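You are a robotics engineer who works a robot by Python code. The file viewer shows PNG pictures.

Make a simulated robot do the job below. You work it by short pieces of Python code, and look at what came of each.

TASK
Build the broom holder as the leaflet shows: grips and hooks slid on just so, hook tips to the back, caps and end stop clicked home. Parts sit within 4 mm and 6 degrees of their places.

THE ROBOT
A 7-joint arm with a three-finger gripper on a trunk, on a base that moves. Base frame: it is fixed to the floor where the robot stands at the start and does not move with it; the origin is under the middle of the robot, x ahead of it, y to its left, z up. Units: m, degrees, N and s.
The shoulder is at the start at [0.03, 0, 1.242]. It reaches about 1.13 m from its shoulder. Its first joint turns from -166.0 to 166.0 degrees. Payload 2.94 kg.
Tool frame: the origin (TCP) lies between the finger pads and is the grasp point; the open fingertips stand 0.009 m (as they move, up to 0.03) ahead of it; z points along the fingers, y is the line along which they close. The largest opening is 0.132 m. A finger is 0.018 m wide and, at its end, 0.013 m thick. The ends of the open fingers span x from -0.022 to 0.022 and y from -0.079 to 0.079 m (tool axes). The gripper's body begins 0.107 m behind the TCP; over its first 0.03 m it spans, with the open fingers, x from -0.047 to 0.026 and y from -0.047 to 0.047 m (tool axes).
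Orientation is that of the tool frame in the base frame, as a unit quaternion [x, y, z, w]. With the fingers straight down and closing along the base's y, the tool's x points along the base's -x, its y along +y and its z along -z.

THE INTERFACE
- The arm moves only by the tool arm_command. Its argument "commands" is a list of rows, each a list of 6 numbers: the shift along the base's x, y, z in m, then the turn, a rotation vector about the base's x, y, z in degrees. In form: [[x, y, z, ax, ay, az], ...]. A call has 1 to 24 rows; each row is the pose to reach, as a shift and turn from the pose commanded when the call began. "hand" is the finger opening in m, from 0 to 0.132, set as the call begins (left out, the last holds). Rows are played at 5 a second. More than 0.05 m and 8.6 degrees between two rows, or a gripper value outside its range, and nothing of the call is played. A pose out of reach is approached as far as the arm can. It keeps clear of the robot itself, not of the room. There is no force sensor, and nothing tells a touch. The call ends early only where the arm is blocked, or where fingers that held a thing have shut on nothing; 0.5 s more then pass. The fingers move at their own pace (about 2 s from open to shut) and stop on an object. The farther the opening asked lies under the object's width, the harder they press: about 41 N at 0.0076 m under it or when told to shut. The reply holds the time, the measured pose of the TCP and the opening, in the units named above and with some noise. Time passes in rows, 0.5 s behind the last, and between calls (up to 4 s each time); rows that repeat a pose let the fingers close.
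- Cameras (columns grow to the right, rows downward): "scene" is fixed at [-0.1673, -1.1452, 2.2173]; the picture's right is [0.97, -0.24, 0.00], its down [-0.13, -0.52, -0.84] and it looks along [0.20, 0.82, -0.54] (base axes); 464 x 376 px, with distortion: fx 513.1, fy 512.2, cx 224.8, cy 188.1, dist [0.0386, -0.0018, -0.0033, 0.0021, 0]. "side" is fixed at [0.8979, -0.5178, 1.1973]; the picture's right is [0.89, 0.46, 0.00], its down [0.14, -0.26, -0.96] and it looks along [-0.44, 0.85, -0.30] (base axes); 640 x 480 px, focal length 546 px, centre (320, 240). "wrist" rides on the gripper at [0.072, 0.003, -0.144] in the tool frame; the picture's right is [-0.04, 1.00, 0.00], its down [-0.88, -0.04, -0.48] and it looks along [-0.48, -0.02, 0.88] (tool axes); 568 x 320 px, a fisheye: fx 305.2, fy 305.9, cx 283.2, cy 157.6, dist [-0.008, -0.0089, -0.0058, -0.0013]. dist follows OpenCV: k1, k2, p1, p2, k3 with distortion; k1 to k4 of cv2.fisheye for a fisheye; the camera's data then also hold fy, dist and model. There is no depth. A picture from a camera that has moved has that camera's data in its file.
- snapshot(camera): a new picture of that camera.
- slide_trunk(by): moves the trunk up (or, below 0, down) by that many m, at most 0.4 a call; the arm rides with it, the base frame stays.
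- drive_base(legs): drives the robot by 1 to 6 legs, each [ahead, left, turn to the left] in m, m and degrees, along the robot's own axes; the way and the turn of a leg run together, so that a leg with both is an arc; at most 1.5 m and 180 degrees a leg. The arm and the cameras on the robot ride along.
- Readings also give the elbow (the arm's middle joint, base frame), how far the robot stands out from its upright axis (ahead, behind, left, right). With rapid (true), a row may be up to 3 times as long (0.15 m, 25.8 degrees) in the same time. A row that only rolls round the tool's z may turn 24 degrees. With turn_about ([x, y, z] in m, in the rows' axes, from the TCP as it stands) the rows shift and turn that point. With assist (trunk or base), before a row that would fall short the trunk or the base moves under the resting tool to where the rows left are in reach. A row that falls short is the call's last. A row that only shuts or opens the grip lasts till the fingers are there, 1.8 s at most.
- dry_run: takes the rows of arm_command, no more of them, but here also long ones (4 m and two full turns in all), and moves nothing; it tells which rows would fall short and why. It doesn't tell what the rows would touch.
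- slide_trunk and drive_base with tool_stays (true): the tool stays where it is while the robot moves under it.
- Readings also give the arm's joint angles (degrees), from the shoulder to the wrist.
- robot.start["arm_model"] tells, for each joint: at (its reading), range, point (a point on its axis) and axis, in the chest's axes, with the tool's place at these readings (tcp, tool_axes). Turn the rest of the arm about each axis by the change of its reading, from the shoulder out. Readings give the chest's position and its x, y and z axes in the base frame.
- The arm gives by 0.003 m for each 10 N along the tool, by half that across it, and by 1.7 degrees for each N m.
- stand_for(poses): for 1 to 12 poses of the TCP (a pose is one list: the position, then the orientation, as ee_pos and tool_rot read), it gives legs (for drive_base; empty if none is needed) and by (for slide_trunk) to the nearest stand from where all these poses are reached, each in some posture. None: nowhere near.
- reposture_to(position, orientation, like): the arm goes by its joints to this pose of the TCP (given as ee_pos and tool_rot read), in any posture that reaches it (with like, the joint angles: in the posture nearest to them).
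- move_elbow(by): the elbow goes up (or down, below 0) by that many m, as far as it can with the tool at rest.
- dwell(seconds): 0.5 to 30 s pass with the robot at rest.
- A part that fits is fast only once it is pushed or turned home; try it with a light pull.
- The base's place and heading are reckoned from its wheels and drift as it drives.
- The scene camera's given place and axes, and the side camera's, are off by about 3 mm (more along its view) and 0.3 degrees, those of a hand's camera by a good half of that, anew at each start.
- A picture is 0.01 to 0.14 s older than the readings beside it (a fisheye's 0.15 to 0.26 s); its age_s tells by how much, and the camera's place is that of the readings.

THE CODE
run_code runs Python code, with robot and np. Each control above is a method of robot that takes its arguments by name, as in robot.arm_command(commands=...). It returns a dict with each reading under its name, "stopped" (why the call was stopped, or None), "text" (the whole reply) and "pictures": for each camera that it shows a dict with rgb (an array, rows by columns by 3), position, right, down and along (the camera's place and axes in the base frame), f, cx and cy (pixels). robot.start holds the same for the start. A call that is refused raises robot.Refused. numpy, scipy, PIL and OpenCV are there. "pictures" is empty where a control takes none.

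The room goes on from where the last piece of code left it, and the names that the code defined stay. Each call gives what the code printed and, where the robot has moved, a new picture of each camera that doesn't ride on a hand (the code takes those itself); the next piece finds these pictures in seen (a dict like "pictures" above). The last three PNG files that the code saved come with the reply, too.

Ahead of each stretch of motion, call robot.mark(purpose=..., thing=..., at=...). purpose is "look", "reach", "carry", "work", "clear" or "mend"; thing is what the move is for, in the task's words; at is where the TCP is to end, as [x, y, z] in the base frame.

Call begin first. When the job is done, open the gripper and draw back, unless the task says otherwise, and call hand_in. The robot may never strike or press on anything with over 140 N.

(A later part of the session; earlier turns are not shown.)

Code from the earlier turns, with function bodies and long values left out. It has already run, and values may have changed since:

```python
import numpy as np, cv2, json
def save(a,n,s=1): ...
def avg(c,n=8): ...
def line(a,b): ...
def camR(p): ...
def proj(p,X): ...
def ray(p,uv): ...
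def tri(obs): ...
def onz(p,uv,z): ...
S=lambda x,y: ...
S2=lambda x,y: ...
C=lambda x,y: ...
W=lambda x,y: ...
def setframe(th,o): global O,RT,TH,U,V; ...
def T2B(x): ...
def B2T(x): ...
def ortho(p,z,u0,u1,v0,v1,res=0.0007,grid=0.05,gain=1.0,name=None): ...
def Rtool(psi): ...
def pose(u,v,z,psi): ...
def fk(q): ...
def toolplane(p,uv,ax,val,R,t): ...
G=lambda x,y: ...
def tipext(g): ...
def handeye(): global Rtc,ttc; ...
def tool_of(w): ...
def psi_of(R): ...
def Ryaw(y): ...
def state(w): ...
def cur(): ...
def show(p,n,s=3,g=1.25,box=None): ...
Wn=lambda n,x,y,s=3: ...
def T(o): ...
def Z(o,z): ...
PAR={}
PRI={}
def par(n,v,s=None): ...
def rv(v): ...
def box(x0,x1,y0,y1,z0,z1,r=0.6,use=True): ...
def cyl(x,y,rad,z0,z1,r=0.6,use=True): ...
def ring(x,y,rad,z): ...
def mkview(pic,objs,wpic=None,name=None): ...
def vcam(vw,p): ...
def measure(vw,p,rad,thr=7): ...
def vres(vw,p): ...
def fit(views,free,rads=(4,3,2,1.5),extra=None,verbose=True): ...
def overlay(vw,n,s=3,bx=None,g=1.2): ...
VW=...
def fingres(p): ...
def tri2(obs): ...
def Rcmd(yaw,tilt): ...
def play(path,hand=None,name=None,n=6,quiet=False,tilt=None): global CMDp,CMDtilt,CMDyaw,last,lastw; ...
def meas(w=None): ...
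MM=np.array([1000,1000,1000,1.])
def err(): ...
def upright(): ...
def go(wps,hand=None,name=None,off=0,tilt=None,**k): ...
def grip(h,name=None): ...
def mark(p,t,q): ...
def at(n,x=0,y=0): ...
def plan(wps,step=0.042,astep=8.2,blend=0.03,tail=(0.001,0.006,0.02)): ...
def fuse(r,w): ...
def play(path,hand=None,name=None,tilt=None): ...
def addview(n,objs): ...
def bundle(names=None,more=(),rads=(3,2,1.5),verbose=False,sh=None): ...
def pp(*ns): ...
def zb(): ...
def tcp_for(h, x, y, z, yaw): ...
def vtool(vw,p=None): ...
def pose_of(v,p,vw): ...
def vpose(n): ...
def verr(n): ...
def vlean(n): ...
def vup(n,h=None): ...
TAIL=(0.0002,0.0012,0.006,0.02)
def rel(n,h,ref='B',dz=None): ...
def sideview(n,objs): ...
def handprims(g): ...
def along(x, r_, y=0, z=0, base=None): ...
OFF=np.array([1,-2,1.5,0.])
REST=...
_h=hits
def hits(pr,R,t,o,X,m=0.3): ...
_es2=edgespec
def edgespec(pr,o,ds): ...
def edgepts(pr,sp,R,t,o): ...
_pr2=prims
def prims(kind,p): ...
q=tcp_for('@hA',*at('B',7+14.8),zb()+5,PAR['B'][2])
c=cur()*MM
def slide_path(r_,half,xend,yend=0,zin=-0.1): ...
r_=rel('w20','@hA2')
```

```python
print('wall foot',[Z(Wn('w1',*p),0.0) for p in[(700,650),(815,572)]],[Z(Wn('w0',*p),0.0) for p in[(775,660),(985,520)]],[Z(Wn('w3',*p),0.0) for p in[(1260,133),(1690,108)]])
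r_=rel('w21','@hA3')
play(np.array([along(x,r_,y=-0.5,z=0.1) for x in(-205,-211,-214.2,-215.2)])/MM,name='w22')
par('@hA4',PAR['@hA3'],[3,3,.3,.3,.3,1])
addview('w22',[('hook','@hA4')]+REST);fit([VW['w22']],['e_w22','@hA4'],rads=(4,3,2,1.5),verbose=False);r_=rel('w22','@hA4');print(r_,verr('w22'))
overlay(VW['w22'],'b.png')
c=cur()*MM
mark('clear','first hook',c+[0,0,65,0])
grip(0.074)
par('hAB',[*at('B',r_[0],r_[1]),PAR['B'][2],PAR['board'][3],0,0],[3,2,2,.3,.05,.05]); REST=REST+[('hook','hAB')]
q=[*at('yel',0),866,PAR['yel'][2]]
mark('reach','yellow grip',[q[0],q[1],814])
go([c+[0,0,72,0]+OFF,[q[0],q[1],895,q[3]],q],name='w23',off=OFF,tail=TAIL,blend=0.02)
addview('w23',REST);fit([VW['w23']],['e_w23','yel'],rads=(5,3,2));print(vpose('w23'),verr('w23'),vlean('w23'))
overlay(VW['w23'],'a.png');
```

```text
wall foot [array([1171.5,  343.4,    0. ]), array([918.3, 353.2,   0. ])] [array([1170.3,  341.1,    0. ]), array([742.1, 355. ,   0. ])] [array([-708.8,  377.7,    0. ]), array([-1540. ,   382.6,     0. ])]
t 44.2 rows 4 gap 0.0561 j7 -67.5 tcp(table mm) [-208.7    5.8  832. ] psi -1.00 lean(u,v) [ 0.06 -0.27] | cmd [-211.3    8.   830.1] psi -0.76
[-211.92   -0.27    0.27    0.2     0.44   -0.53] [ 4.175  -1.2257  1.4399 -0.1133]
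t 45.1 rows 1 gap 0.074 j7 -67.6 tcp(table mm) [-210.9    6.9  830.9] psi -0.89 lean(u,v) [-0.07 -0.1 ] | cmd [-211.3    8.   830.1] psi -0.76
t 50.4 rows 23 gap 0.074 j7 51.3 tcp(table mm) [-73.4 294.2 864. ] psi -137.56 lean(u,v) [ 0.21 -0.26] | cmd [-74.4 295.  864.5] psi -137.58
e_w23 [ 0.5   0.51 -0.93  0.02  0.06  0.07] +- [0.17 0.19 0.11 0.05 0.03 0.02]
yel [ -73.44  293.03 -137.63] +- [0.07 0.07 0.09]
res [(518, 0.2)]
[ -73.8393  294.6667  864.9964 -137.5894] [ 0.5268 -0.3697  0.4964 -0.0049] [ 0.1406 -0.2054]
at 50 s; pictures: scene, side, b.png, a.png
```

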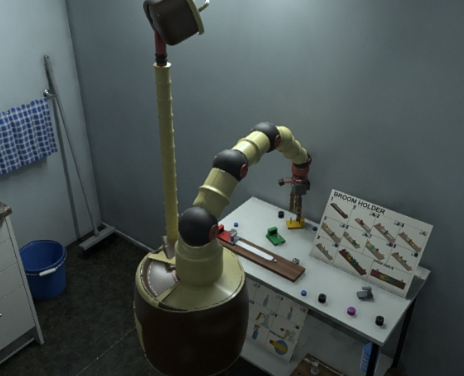

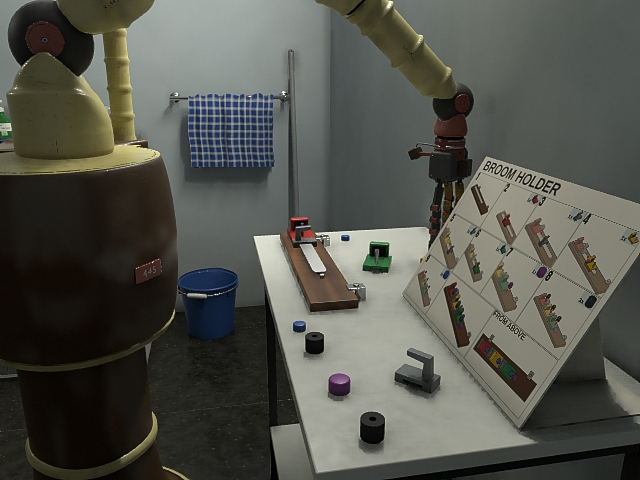

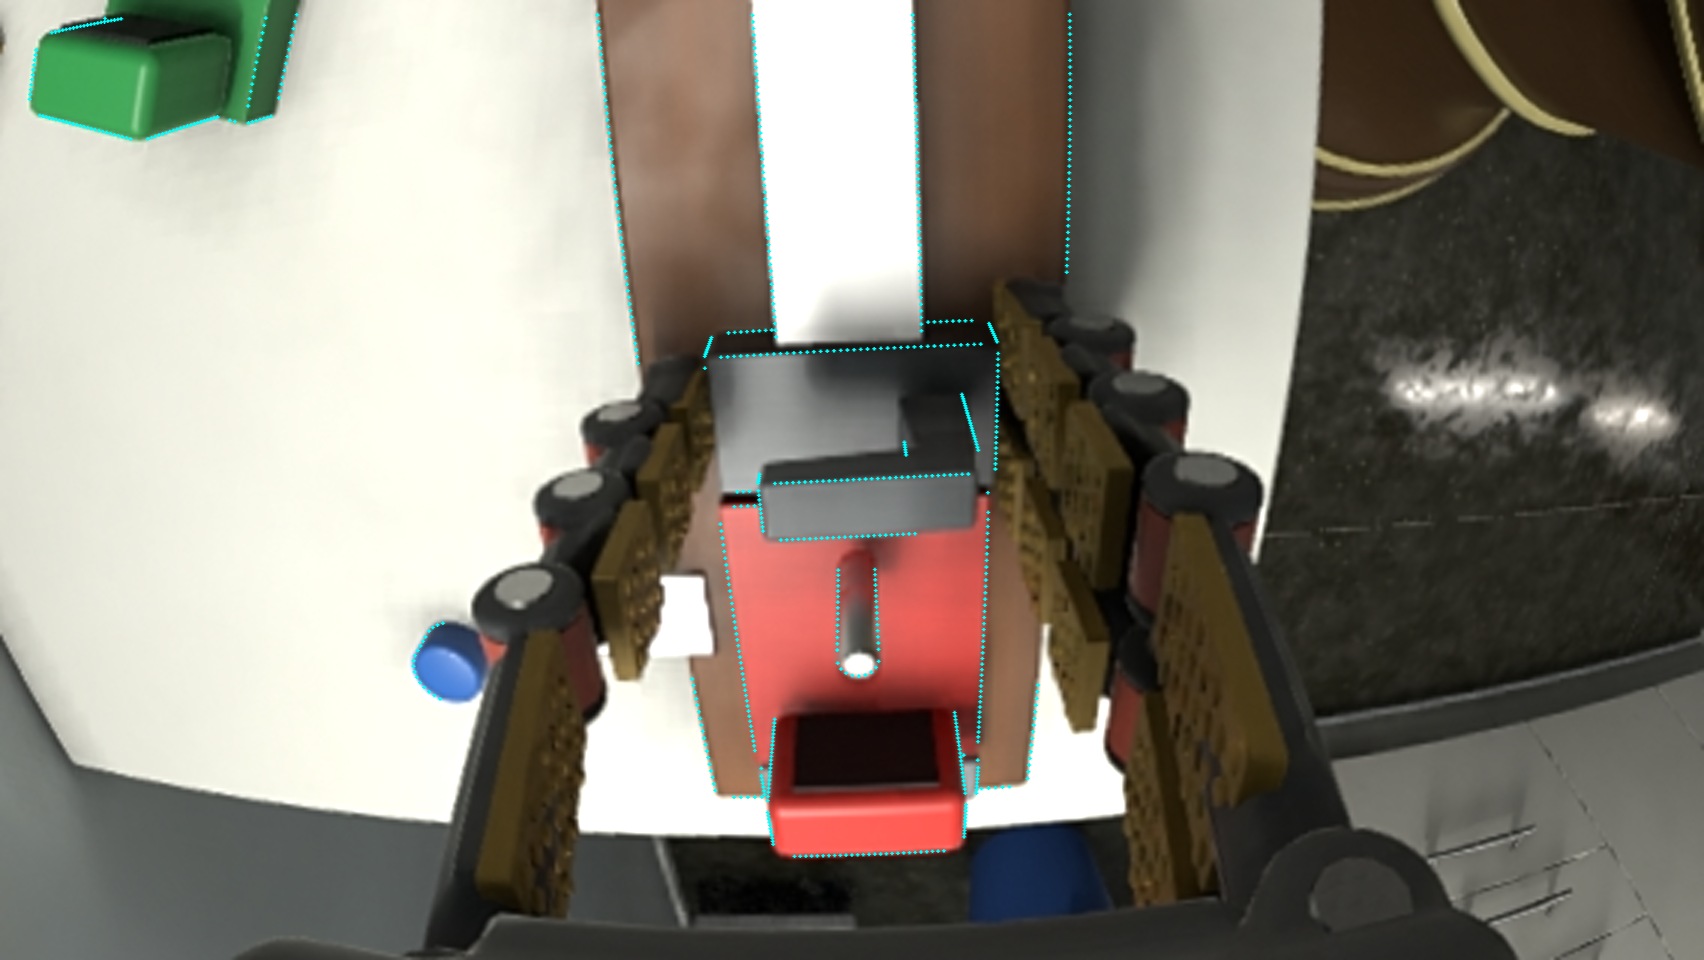

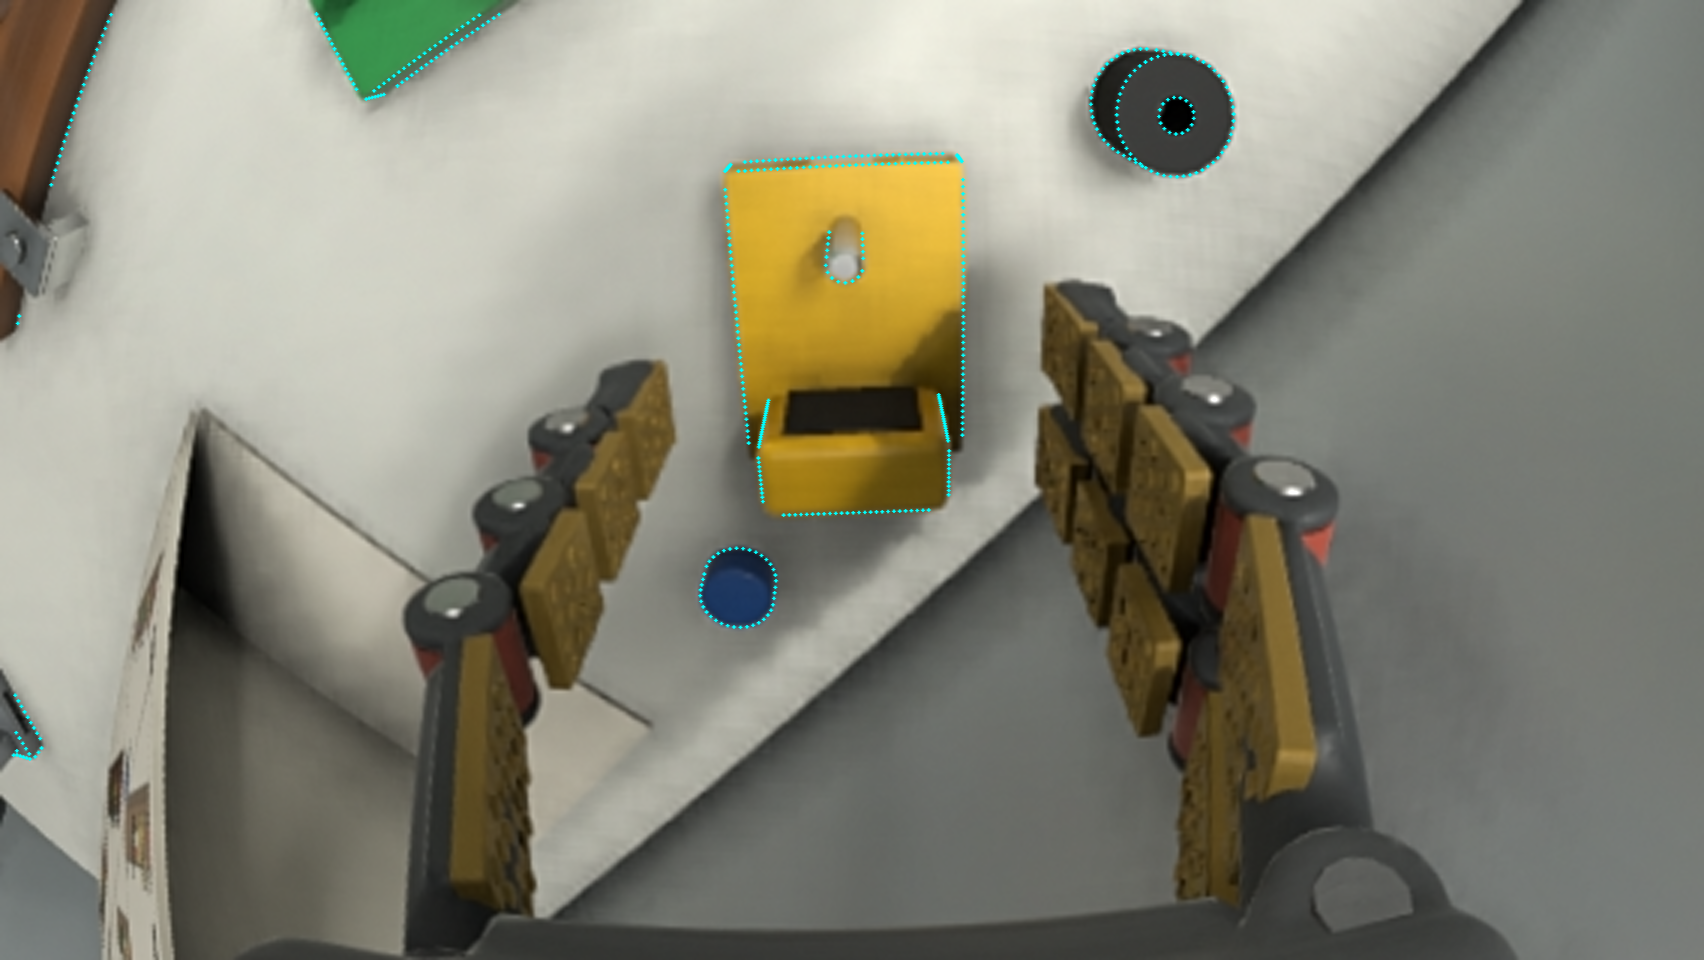

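```python
def pick(kind,name,q,h,n0,n1,n2,gap,hp,hs,hand=None):
    global REST
    go([q],name=n1,off=verr(n0),tail=TAIL[1:],step=0.03,hand=hand)
    addview(n1,REST);fit([VW[n1]],['e_'+n1],verbose=False); d=vpose(n1)-q; print('at grasp, off by',d,'lean',vlean(n1))
    assert abs(d[0])<2 and abs(d[1])<2 and -1.8<d[2]<3
    grip(gap,n2); REST=[o for o in REST if o[1]!=name]
    addview(n2,REST+[(kind,name,())]);fit([VW[n2]],['e_'+n2],verbose=False)
    R,t=vtool(VW[n2]); R=R@np.diag([1,-1,-1.]); up=R.T@[0,0,1]; o=R.T@(np.array([*PAR[name][:2],PAR['zt'][0]])-t)
    up=rv([0,0,-hp[2]])@up
    par(h,[o[0],0.2,hp[2],o[2],-np.degrees(up[1]),np.degrees(up[0])],hs)
    addview(n2,[(kind,h)]+REST);fit([VW[n2]],['e_'+n2,h],rads=(2.5,2,1.5));print(vpose(n2),verr(n2),vlean(n2),rel(n2,h,dz=0))
zt=PAR['zt'][0]
q=np.array([*at('yel',-5),zt+2.8+29.6,PAR['yel'][2]])
pick('grip','yel',q,'@yel','w23','w24','w25',0.0505,[5,0,0],[3,1,.3,.7,.2,.2])
overlay(VW['w25'],'b.png')
assert 0.054<last['finger_gap']<0.057
q=tcp_for('@yel',*at('B',7+37.8),zb()+5,PAR['B'][2]);print(q)
mark('carry','yellow grip',q)
c=cur()*MM
go([[c[0]+1,c[1]-2,884,c[3]],[q[0]-15,q[1]+5,884,q[3]-6],q],name='w26',off=np.array([1.3,-1.6,1.4,-.1]),tail=TAIL,step=0.04,blend=0.02)
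par('@yel2',PAR['@yel'],[3,3,.3,.3,.3,.3])
addview('w26',[('grip','@yel2')]+REST);fit([VW['w26']],['e_w26','@yel2'],rads=(3,2,1.5));print(vpose('w26'),verr('w26'),vlean('w26'),rel('w26','@yel2'))
overlay(VW['w26'],'a.png');
```

```text
t 51.7 rows 4 gap 0.074 j7 51.0 tcp(table mm) [-69.6 296.4 814.2] psi -137.51 lean(u,v) [ 0.2  -0.27] | cmd [-70.3 296.8 814. ] psi -137.63
at grasp, off by [-0.0116 -1.0161 -0.4432  0.0112] lean [ 0.219  -0.2627]
t 53.3 rows 1 gap 0.0555 j7 51.1 tcp(table mm) [-68.8 296.5 814.8] psi -137.59 lean(u,v) [0.25 0.3 ] | cmd [-70.3 296.8 814. ] psi -137.63
e_w25 [-0.34 -1.91 -0.74 -0.05 -0.09 -0.02] +- [0.27 0.15 0.09 0.05 0.07 0.03]
@yel [  4.22   0.18   0.02 -31.98   0.07  -0.13] +- [0.07 0.06 0.08 0.12 0.12 0.15]
res [(504, 0.23)]
[ -69.8585  294.8459  814.5545 -137.6139] [ 0.4154 -1.926   0.5455  0.0118] [0.3382 0.2619] [ -78.19  286.16    0.44 -136.87    0.12   -0.29]
[ 42.5071   4.2156 836.8286  -0.7399]
t 58.2 rows 23 gap 0.0555 j7 -97.5 tcp(table mm) [ 42.2   4.  837. ] psi -0.53 lean(u,v) [ 0.06 -0.34] | cmd [ 41.2   5.8 835.4] psi -0.64
e_w26 [ 1.37  0.45  0.29 -0.04 -0.35  0.42] +- [0.17 0.32 0.17 0.06 0.04 0.03]
@yel2 [  4.23   0.23   0.05 -31.92  -0.09  -0.26] +- [0.07 0.06 0.07 0.11 0.12 0.19]
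res [(543, 0.23)]
[ 41.5551   3.5859 836.9907  -1.0578] [ 0.348  -2.2297  1.5621 -0.4179] [ 0.0294 -0.2358] [43.89 -0.74  5.22 -0.28 -0.33 -0.3 ]
at 58 s; pictures: scene, side, b.png, a.png
```

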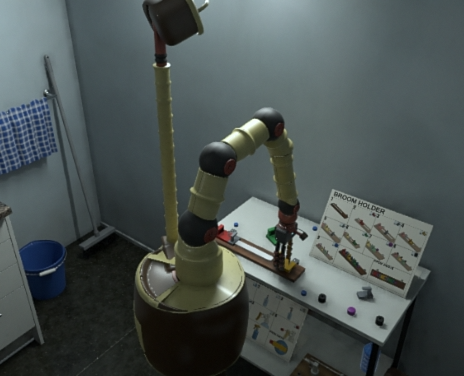

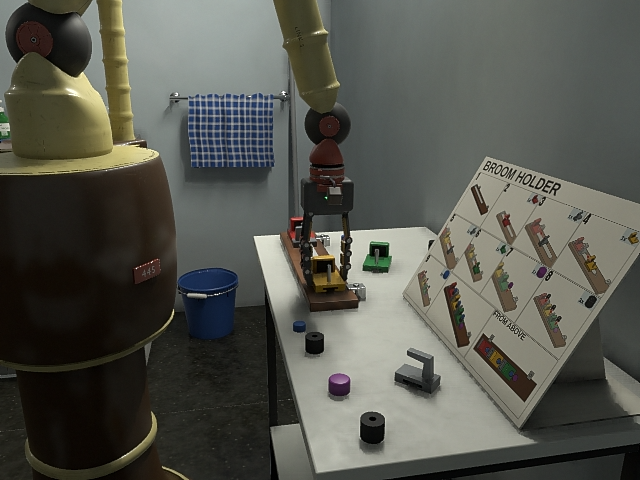

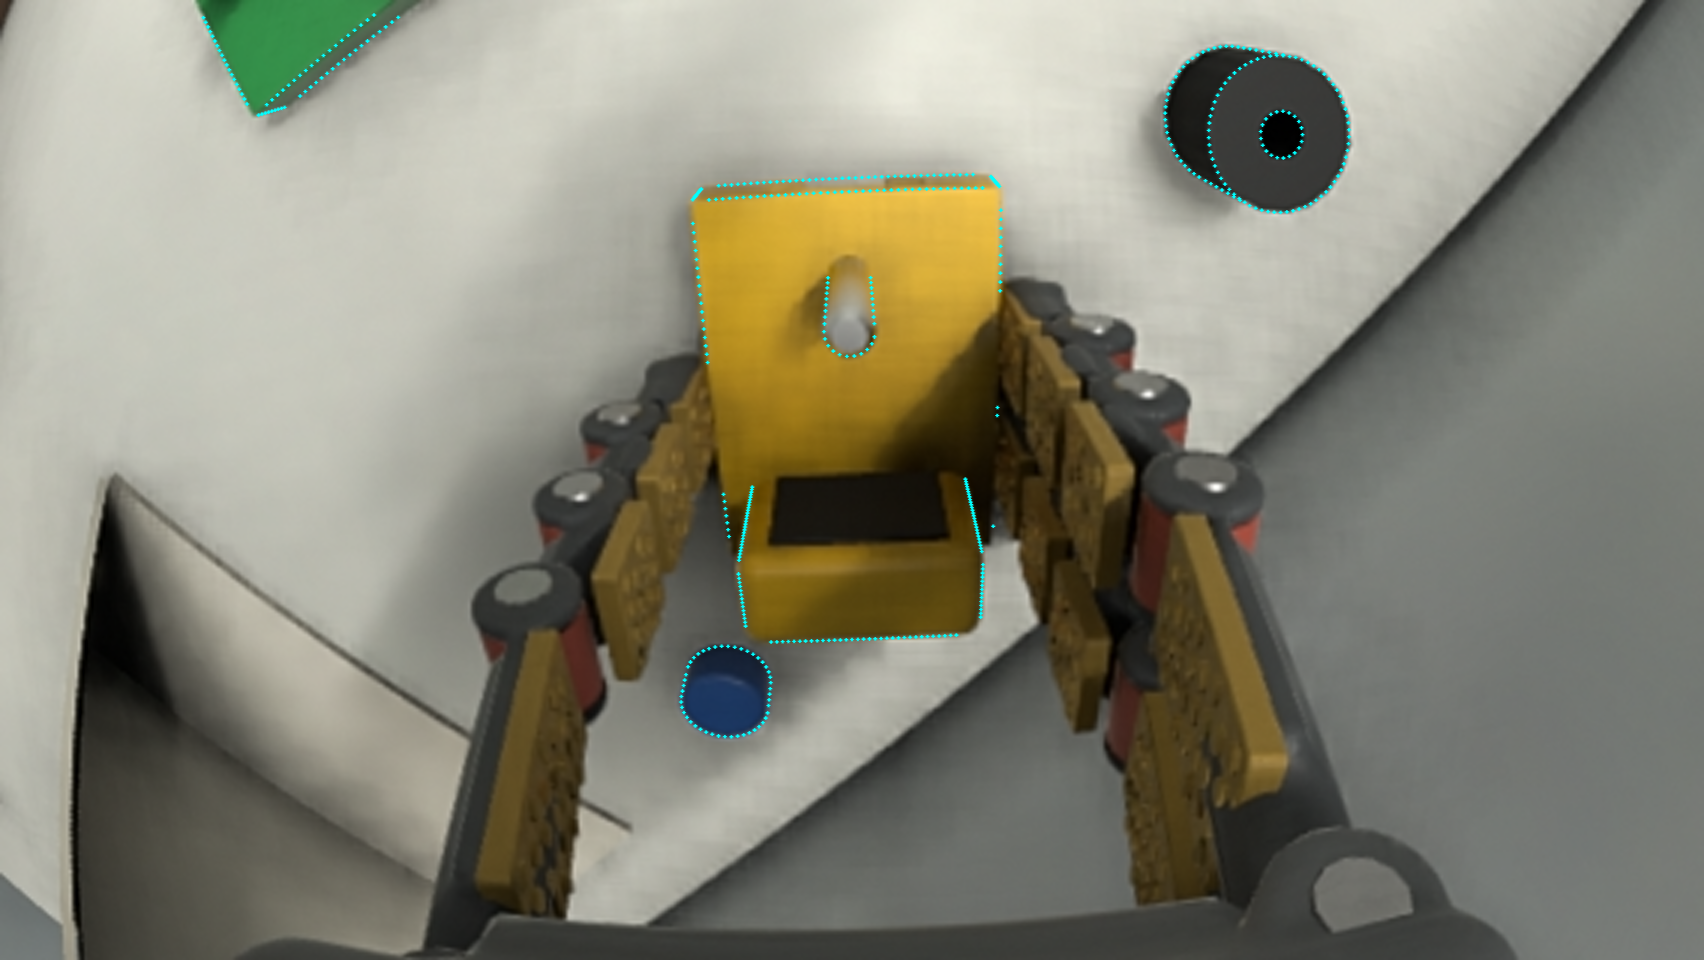

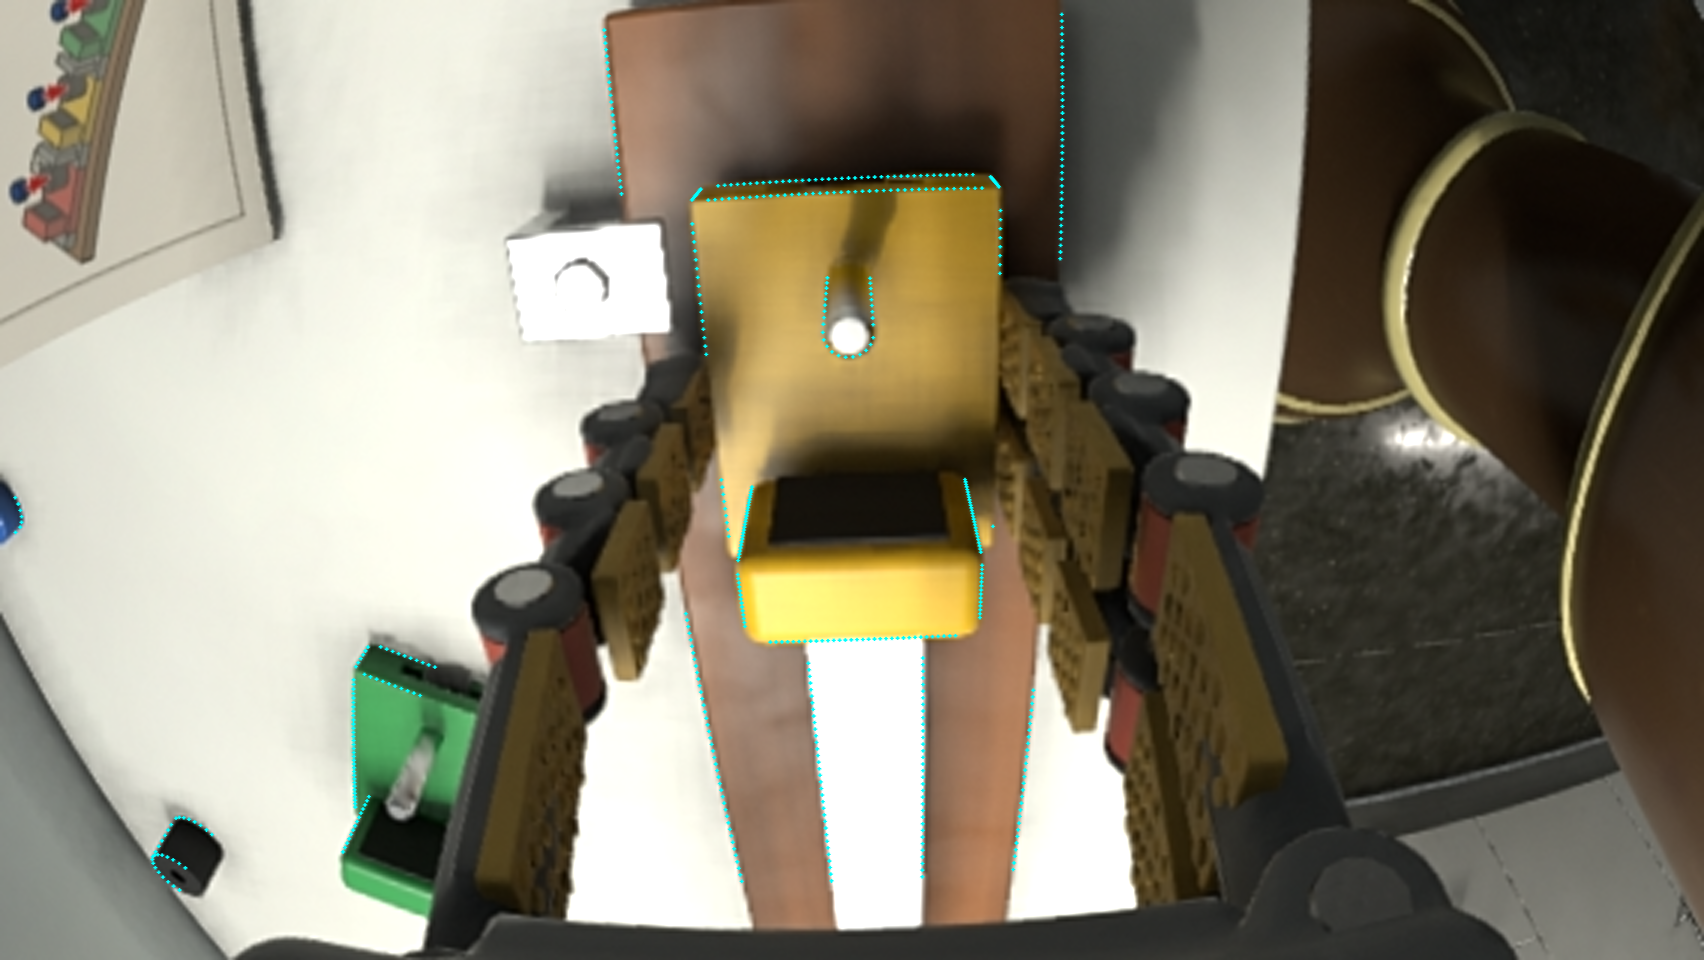

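```python
r_=rel('w26','@yel2'); r_[3]=0; r_[1]=-0.45; r_[0]+=0.7
mark('work','yellow grip',along(-162.4,r_))
p_=slide_path(r_,37.8,-155,0.0)[:-2]
p_=np.r_[p_,[along(x,r_,z=0.15) for x in(-157.3,-160,-161.8,-162.4)]]
play(p_/MM,name='w27')
par('@yel3',PAR['@yel2'],[3,3,.3,.3,.3,1]); PAR['hAB'][0]-=3
addview('w27',[('grip','@yel3')]+REST);fit([VW['w27']],['e_w27','@yel3','hAB'],rads=(4,3,2,1.5));print(vpose('w27'),verr('w27'),vlean('w27'),rel('w27','@yel3'),rel('w27','hAB'),rel('w27','redB'))
overlay(VW['w27'],'a.png');
```

```text
t 62.3 rows 19 gap 0.0555 j7 -72.4 tcp(table mm) [-164.6    7.4  831.5] psi -0.72 lean(u,v) [ 0.08 -0.09] | cmd [-165.8    8.9  830.4] psi -0.64
e_w27 [-0.24  0.26 -0.53  0.01  0.07  0.  ] +- [0.15 0.21 0.09 0.06 0.04 0.03]
@yel3 [  3.89   0.22   0.06 -31.84  -0.11   0.54] +- [0.09 0.06 0.08 0.11 0.13 0.21]
hAB [-213.79    7.11    0.15   17.56    0.01    0.01] +- [0.27 0.09 0.49 0.26 0.05 0.05]
res [(882, 0.22)]
[-164.513     7.4551  832.0909   -0.684 ] [ 1.248  -1.4064  1.7323 -0.0441] [ 0.0916 -0.1511] [-162.52    0.6     0.4     0.09   -0.26    0.45] [-215.74   -0.5    -0.19    0.87    0.01    0.01] [-267.85    0.64    0.38    0.12   -0.01    0.02]
at 62 s; pictures: scene, side, a.png
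```

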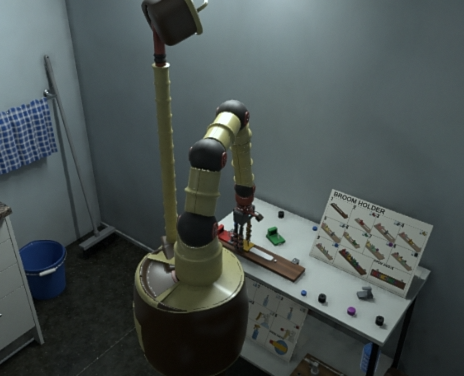

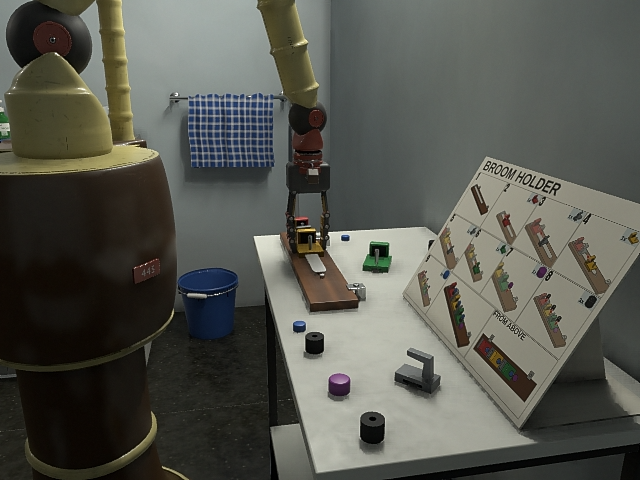

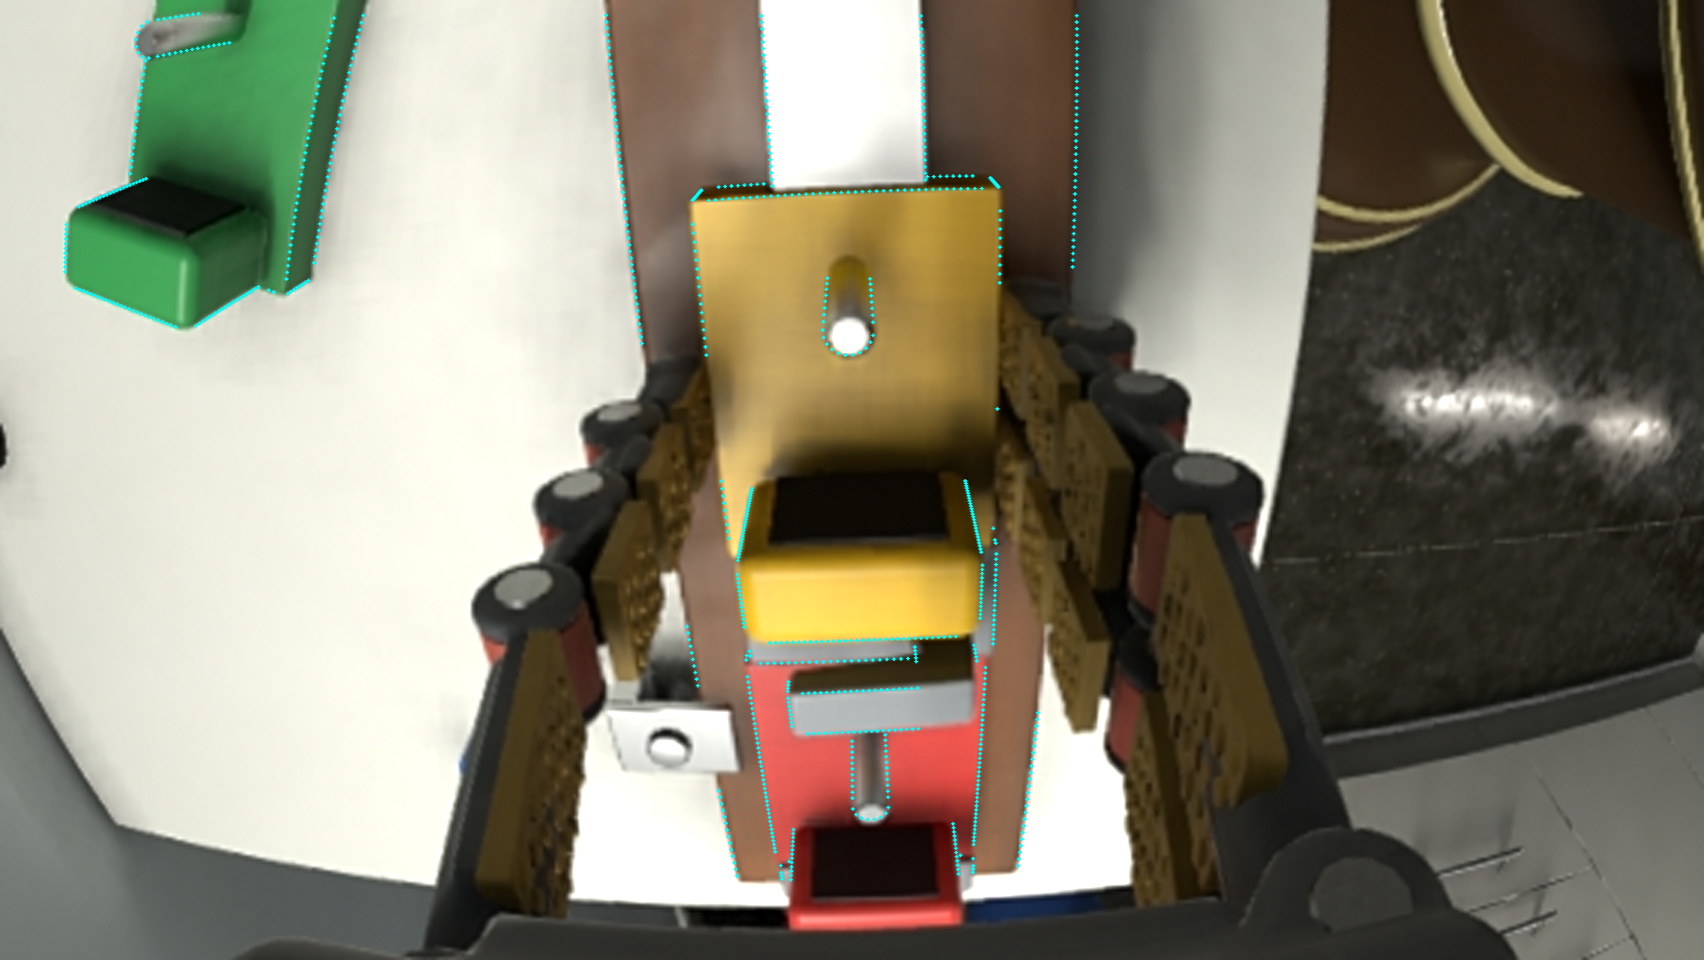

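```python
r_=rel('w27','@yel3')
c=cur()*MM
mark('clear','yellow grip',c+[10,0,55,0])
grip(0.074)
par('yelB',[*at('B',r_[0],r_[1]),PAR['B'][2],PAR['board'][3],0,0],[3,2,2,.3,.05,.05]); REST=REST+[('grip','yelB')]
q=[*at('hB',3),866,PAR['hB'][2]-180]
mark('reach','second hook',[q[0],q[1],814])
go([c+[10,0,55,0]+OFF,[q[0]-20,q[1]-3,892,q[3]+2],q],name='w28',off=np.array([0,-1.7,1.5,0]),tail=TAIL,step=0.045)
addview('w28',REST);fit([VW['w28']],['e_w28','hB'],rads=(5,3,2));bundle(rads=(2,1.5));pp('hB','zt');print(vpose('w28'),verr('w28'),vlean('w28'))
overlay(VW['w28'],'a.png');
```

```text
t 63.3 rows 1 gap 0.0743 j7 -72.4 tcp(table mm) [-166.8    7.5  831.7] psi -0.68 lean(u,v) [ 0.05 -0.14] | cmd [-165.8    8.9  830.4] psi -0.64
t 67.0 rows 17 gap 0.0743 j7 -79.9 tcp(table mm) [374.9  64.3 865.9] psi -47.96 lean(u,v) [-0.11 -0.07] | cmd [373.4  65.5 864.5] psi -48.17
e_w28 [ 0.79  1.17 -0.49  0.05 -0.06  0.04] +- [0.25 0.23 0.24 0.05 0.05 0.03]
hB [375.17  61.78 131.5 ] +- [0.11 0.16 0.23]
res [(592, 0.21)]
hB [375.63  61.62 131.64]
zt [781.84]
[374.3332  64.4479 866.4567 -48.0225] [ 0.8973 -1.0375  1.9567  0.1458] [-0.0918 -0.1053]
at 67 s; pictures: scene, side, a.png
```

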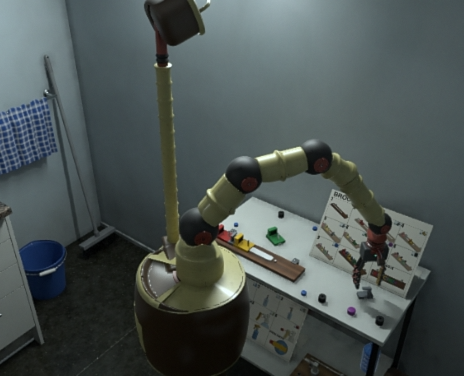

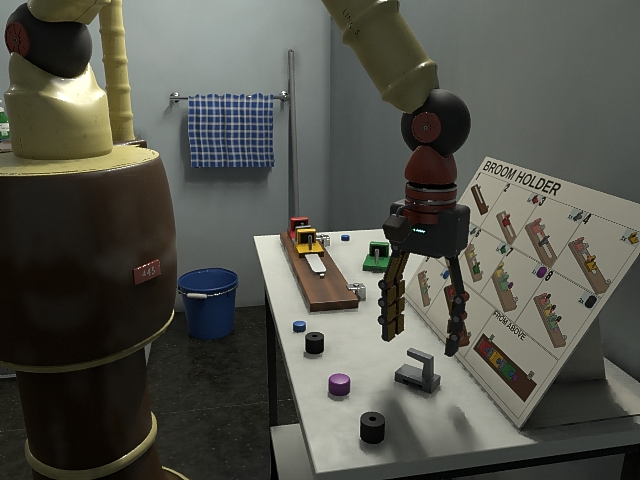

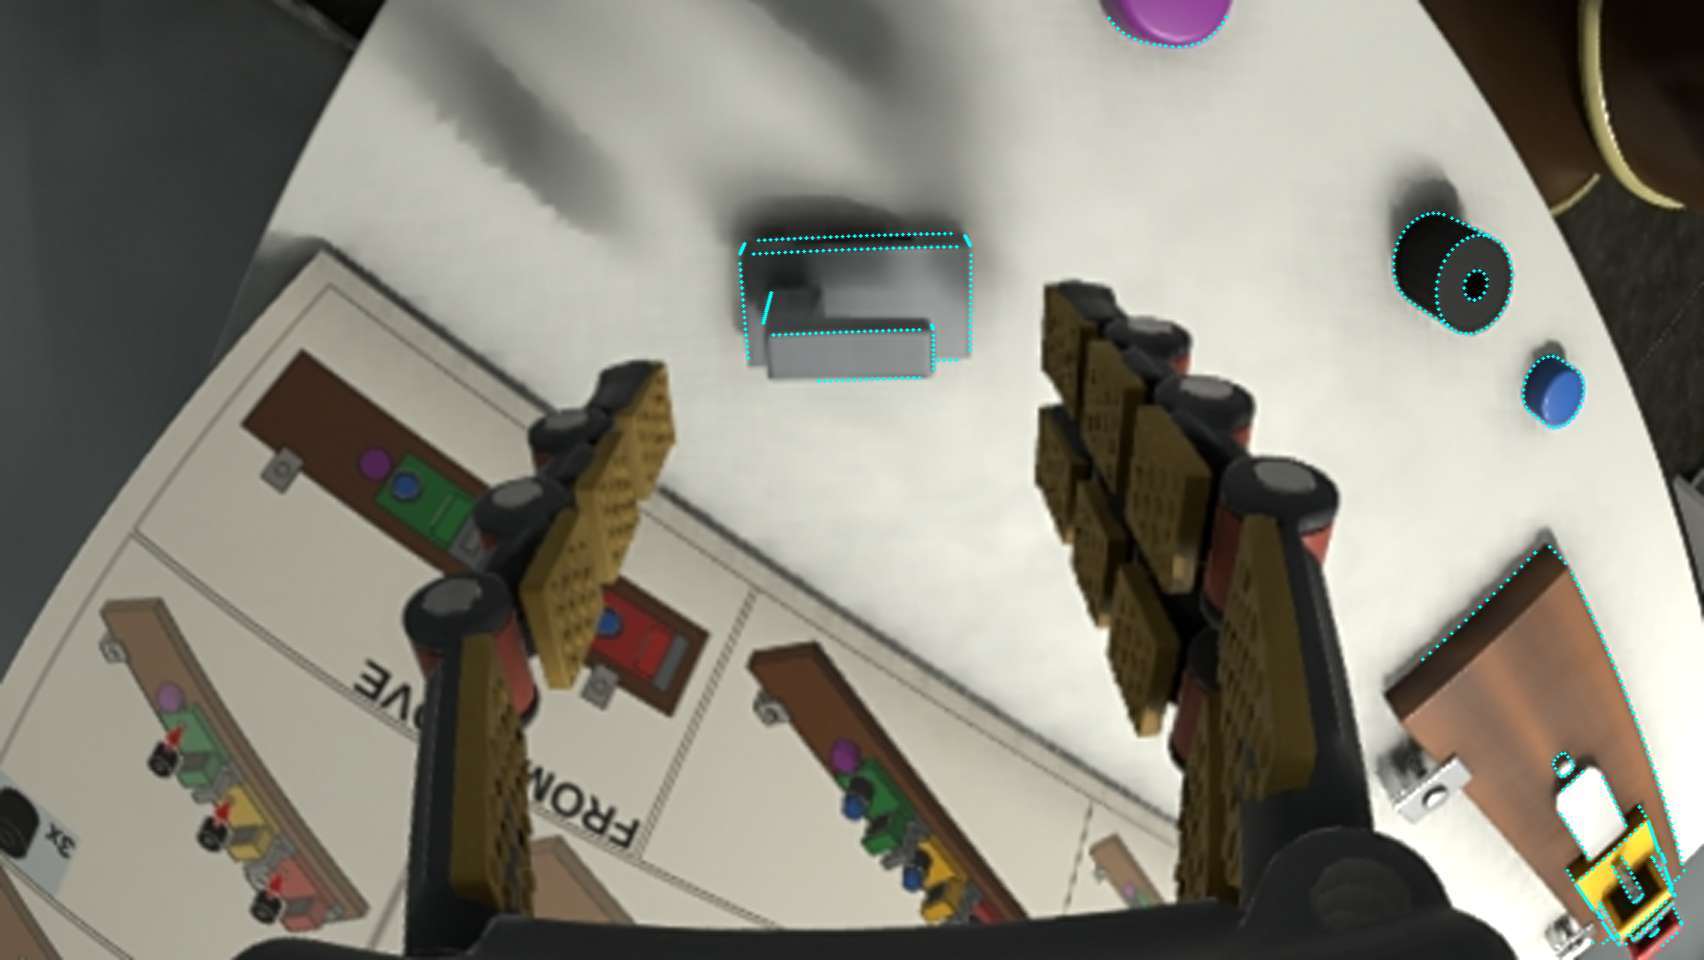

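```python
zt=PAR['zt'][0]
q=np.array([*at('hB',3.3),zt+2.5+29.6,PAR['hB'][2]-180])
pick('hook','hB',q,'@hB','w28','w29','w30',0.051,[3,0,180],[3,1,.15,.7,.2,.2])
overlay(VW['w30'],'b.png')
assert 0.054<last['finger_gap']<0.057
q=tcp_for('@hB',*at('B',7+14.8),zb()+5,PAR['B'][2]);print(q)
mark('carry','second hook',q)
c=cur()*MM
go([[c[0]+1,c[1]-2,862,c[3]],[q[0]+8,q[1],862,q[3]],q],name='w31',off=np.array([1.2,-1.7,1.4,-.1]),tail=TAIL,step=0.04,blend=0.02)
par('@hB2',PAR['@hB'],[3,3,.2,.3,.3,.3])
addview('w31',[('hook','@hB2')]+REST);fit([VW['w31']],['e_w31','@hB2'],rads=(4,3,2,1.5));bundle(rads=(2,1.5));pp('he','B','zt','board');print(vpose('w31'),verr('w31'),vlean('w31'),rel('w31','@hB2'))
overlay(VW['w31'],'a.png');overlay(sideview('w31',[('hook','@hB2'),('board','B')]),'c.png',12,(280,220,380,320),1.4);
```

```text
t 67.9 rows 4 gap 0.0743 j7 -79.2 tcp(table mm) [372.7  64.1 812.9] psi -48.50 lean(u,v) [-0.14 -0.1 ] | cmd [372.5  65.1 812. ] psi -48.51
at grasp, off by [-0.0642 -0.112   0.6996 -0.1842] lean [-0.0438 -0.1629]
t 69.4 rows 1 gap 0.0559 j7 -79.0 tcp(table mm) [372.8  64.3 813.1] psi -48.50 lean(u,v) [-0.06 -0.2 ] | cmd [372.5  65.1 812. ] psi -48.51
e_w30 [ 0.66 -0.42  0.13  0.1  -0.04  0.04] +- [0.21 0.2  0.27 0.06 0.06 0.04]
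@hB [  3.06   0.13 179.88 -31.66  -0.06  -0.26] +- [0.19 0.14 0.13 0.35 0.18 0.14]
res [(415, 0.18)]
[372.7129  63.5448 812.6713 -48.5547] [ 0.1708 -1.5839  0.6905 -0.0443] [ 0.0145 -0.2645] [371.9   60.97  -0.82 132.02  -0.03   0.11]
[  27.0832    4.6174  836.2726 -180.5787]
t 74.2 rows 22 gap 0.0559 j7 85.0 tcp(table mm) [ 25.8   5.  836.9] psi 179.58 lean(u,v) [ 0.26 -0.21] | cmd [ 25.9   6.3 834.9] psi -180.48
e_w31 [ 0.06 -0.07  0.18 -0.11  0.04 -0.1 ] +- [0.19 0.18 0.09 0.05 0.05 0.03]
@hB2 [  3.41   0.16 179.89 -31.45  -0.01  -0.46] +- [0.1  0.12 0.14 0.24 0.18 0.14]
res [(443, 0.23)]
he [-0.55 -0.54 -0.15 -0.05  0.01 -0.03]
B [ 2.33  4.8  -0.69]
zt [781.79]
board [-335.37  117.57   44.6    17.84]
[  26.1885    5.1416  836.8787 -180.3144] [ 0.3053 -1.1757  2.0061  0.1643] [ 0.3651 -0.2323] [20.66  0.26  5.76  0.27 -0.21 -0.84]
at 74 s; pictures: scene, side, b.png, a.png, c.png
```

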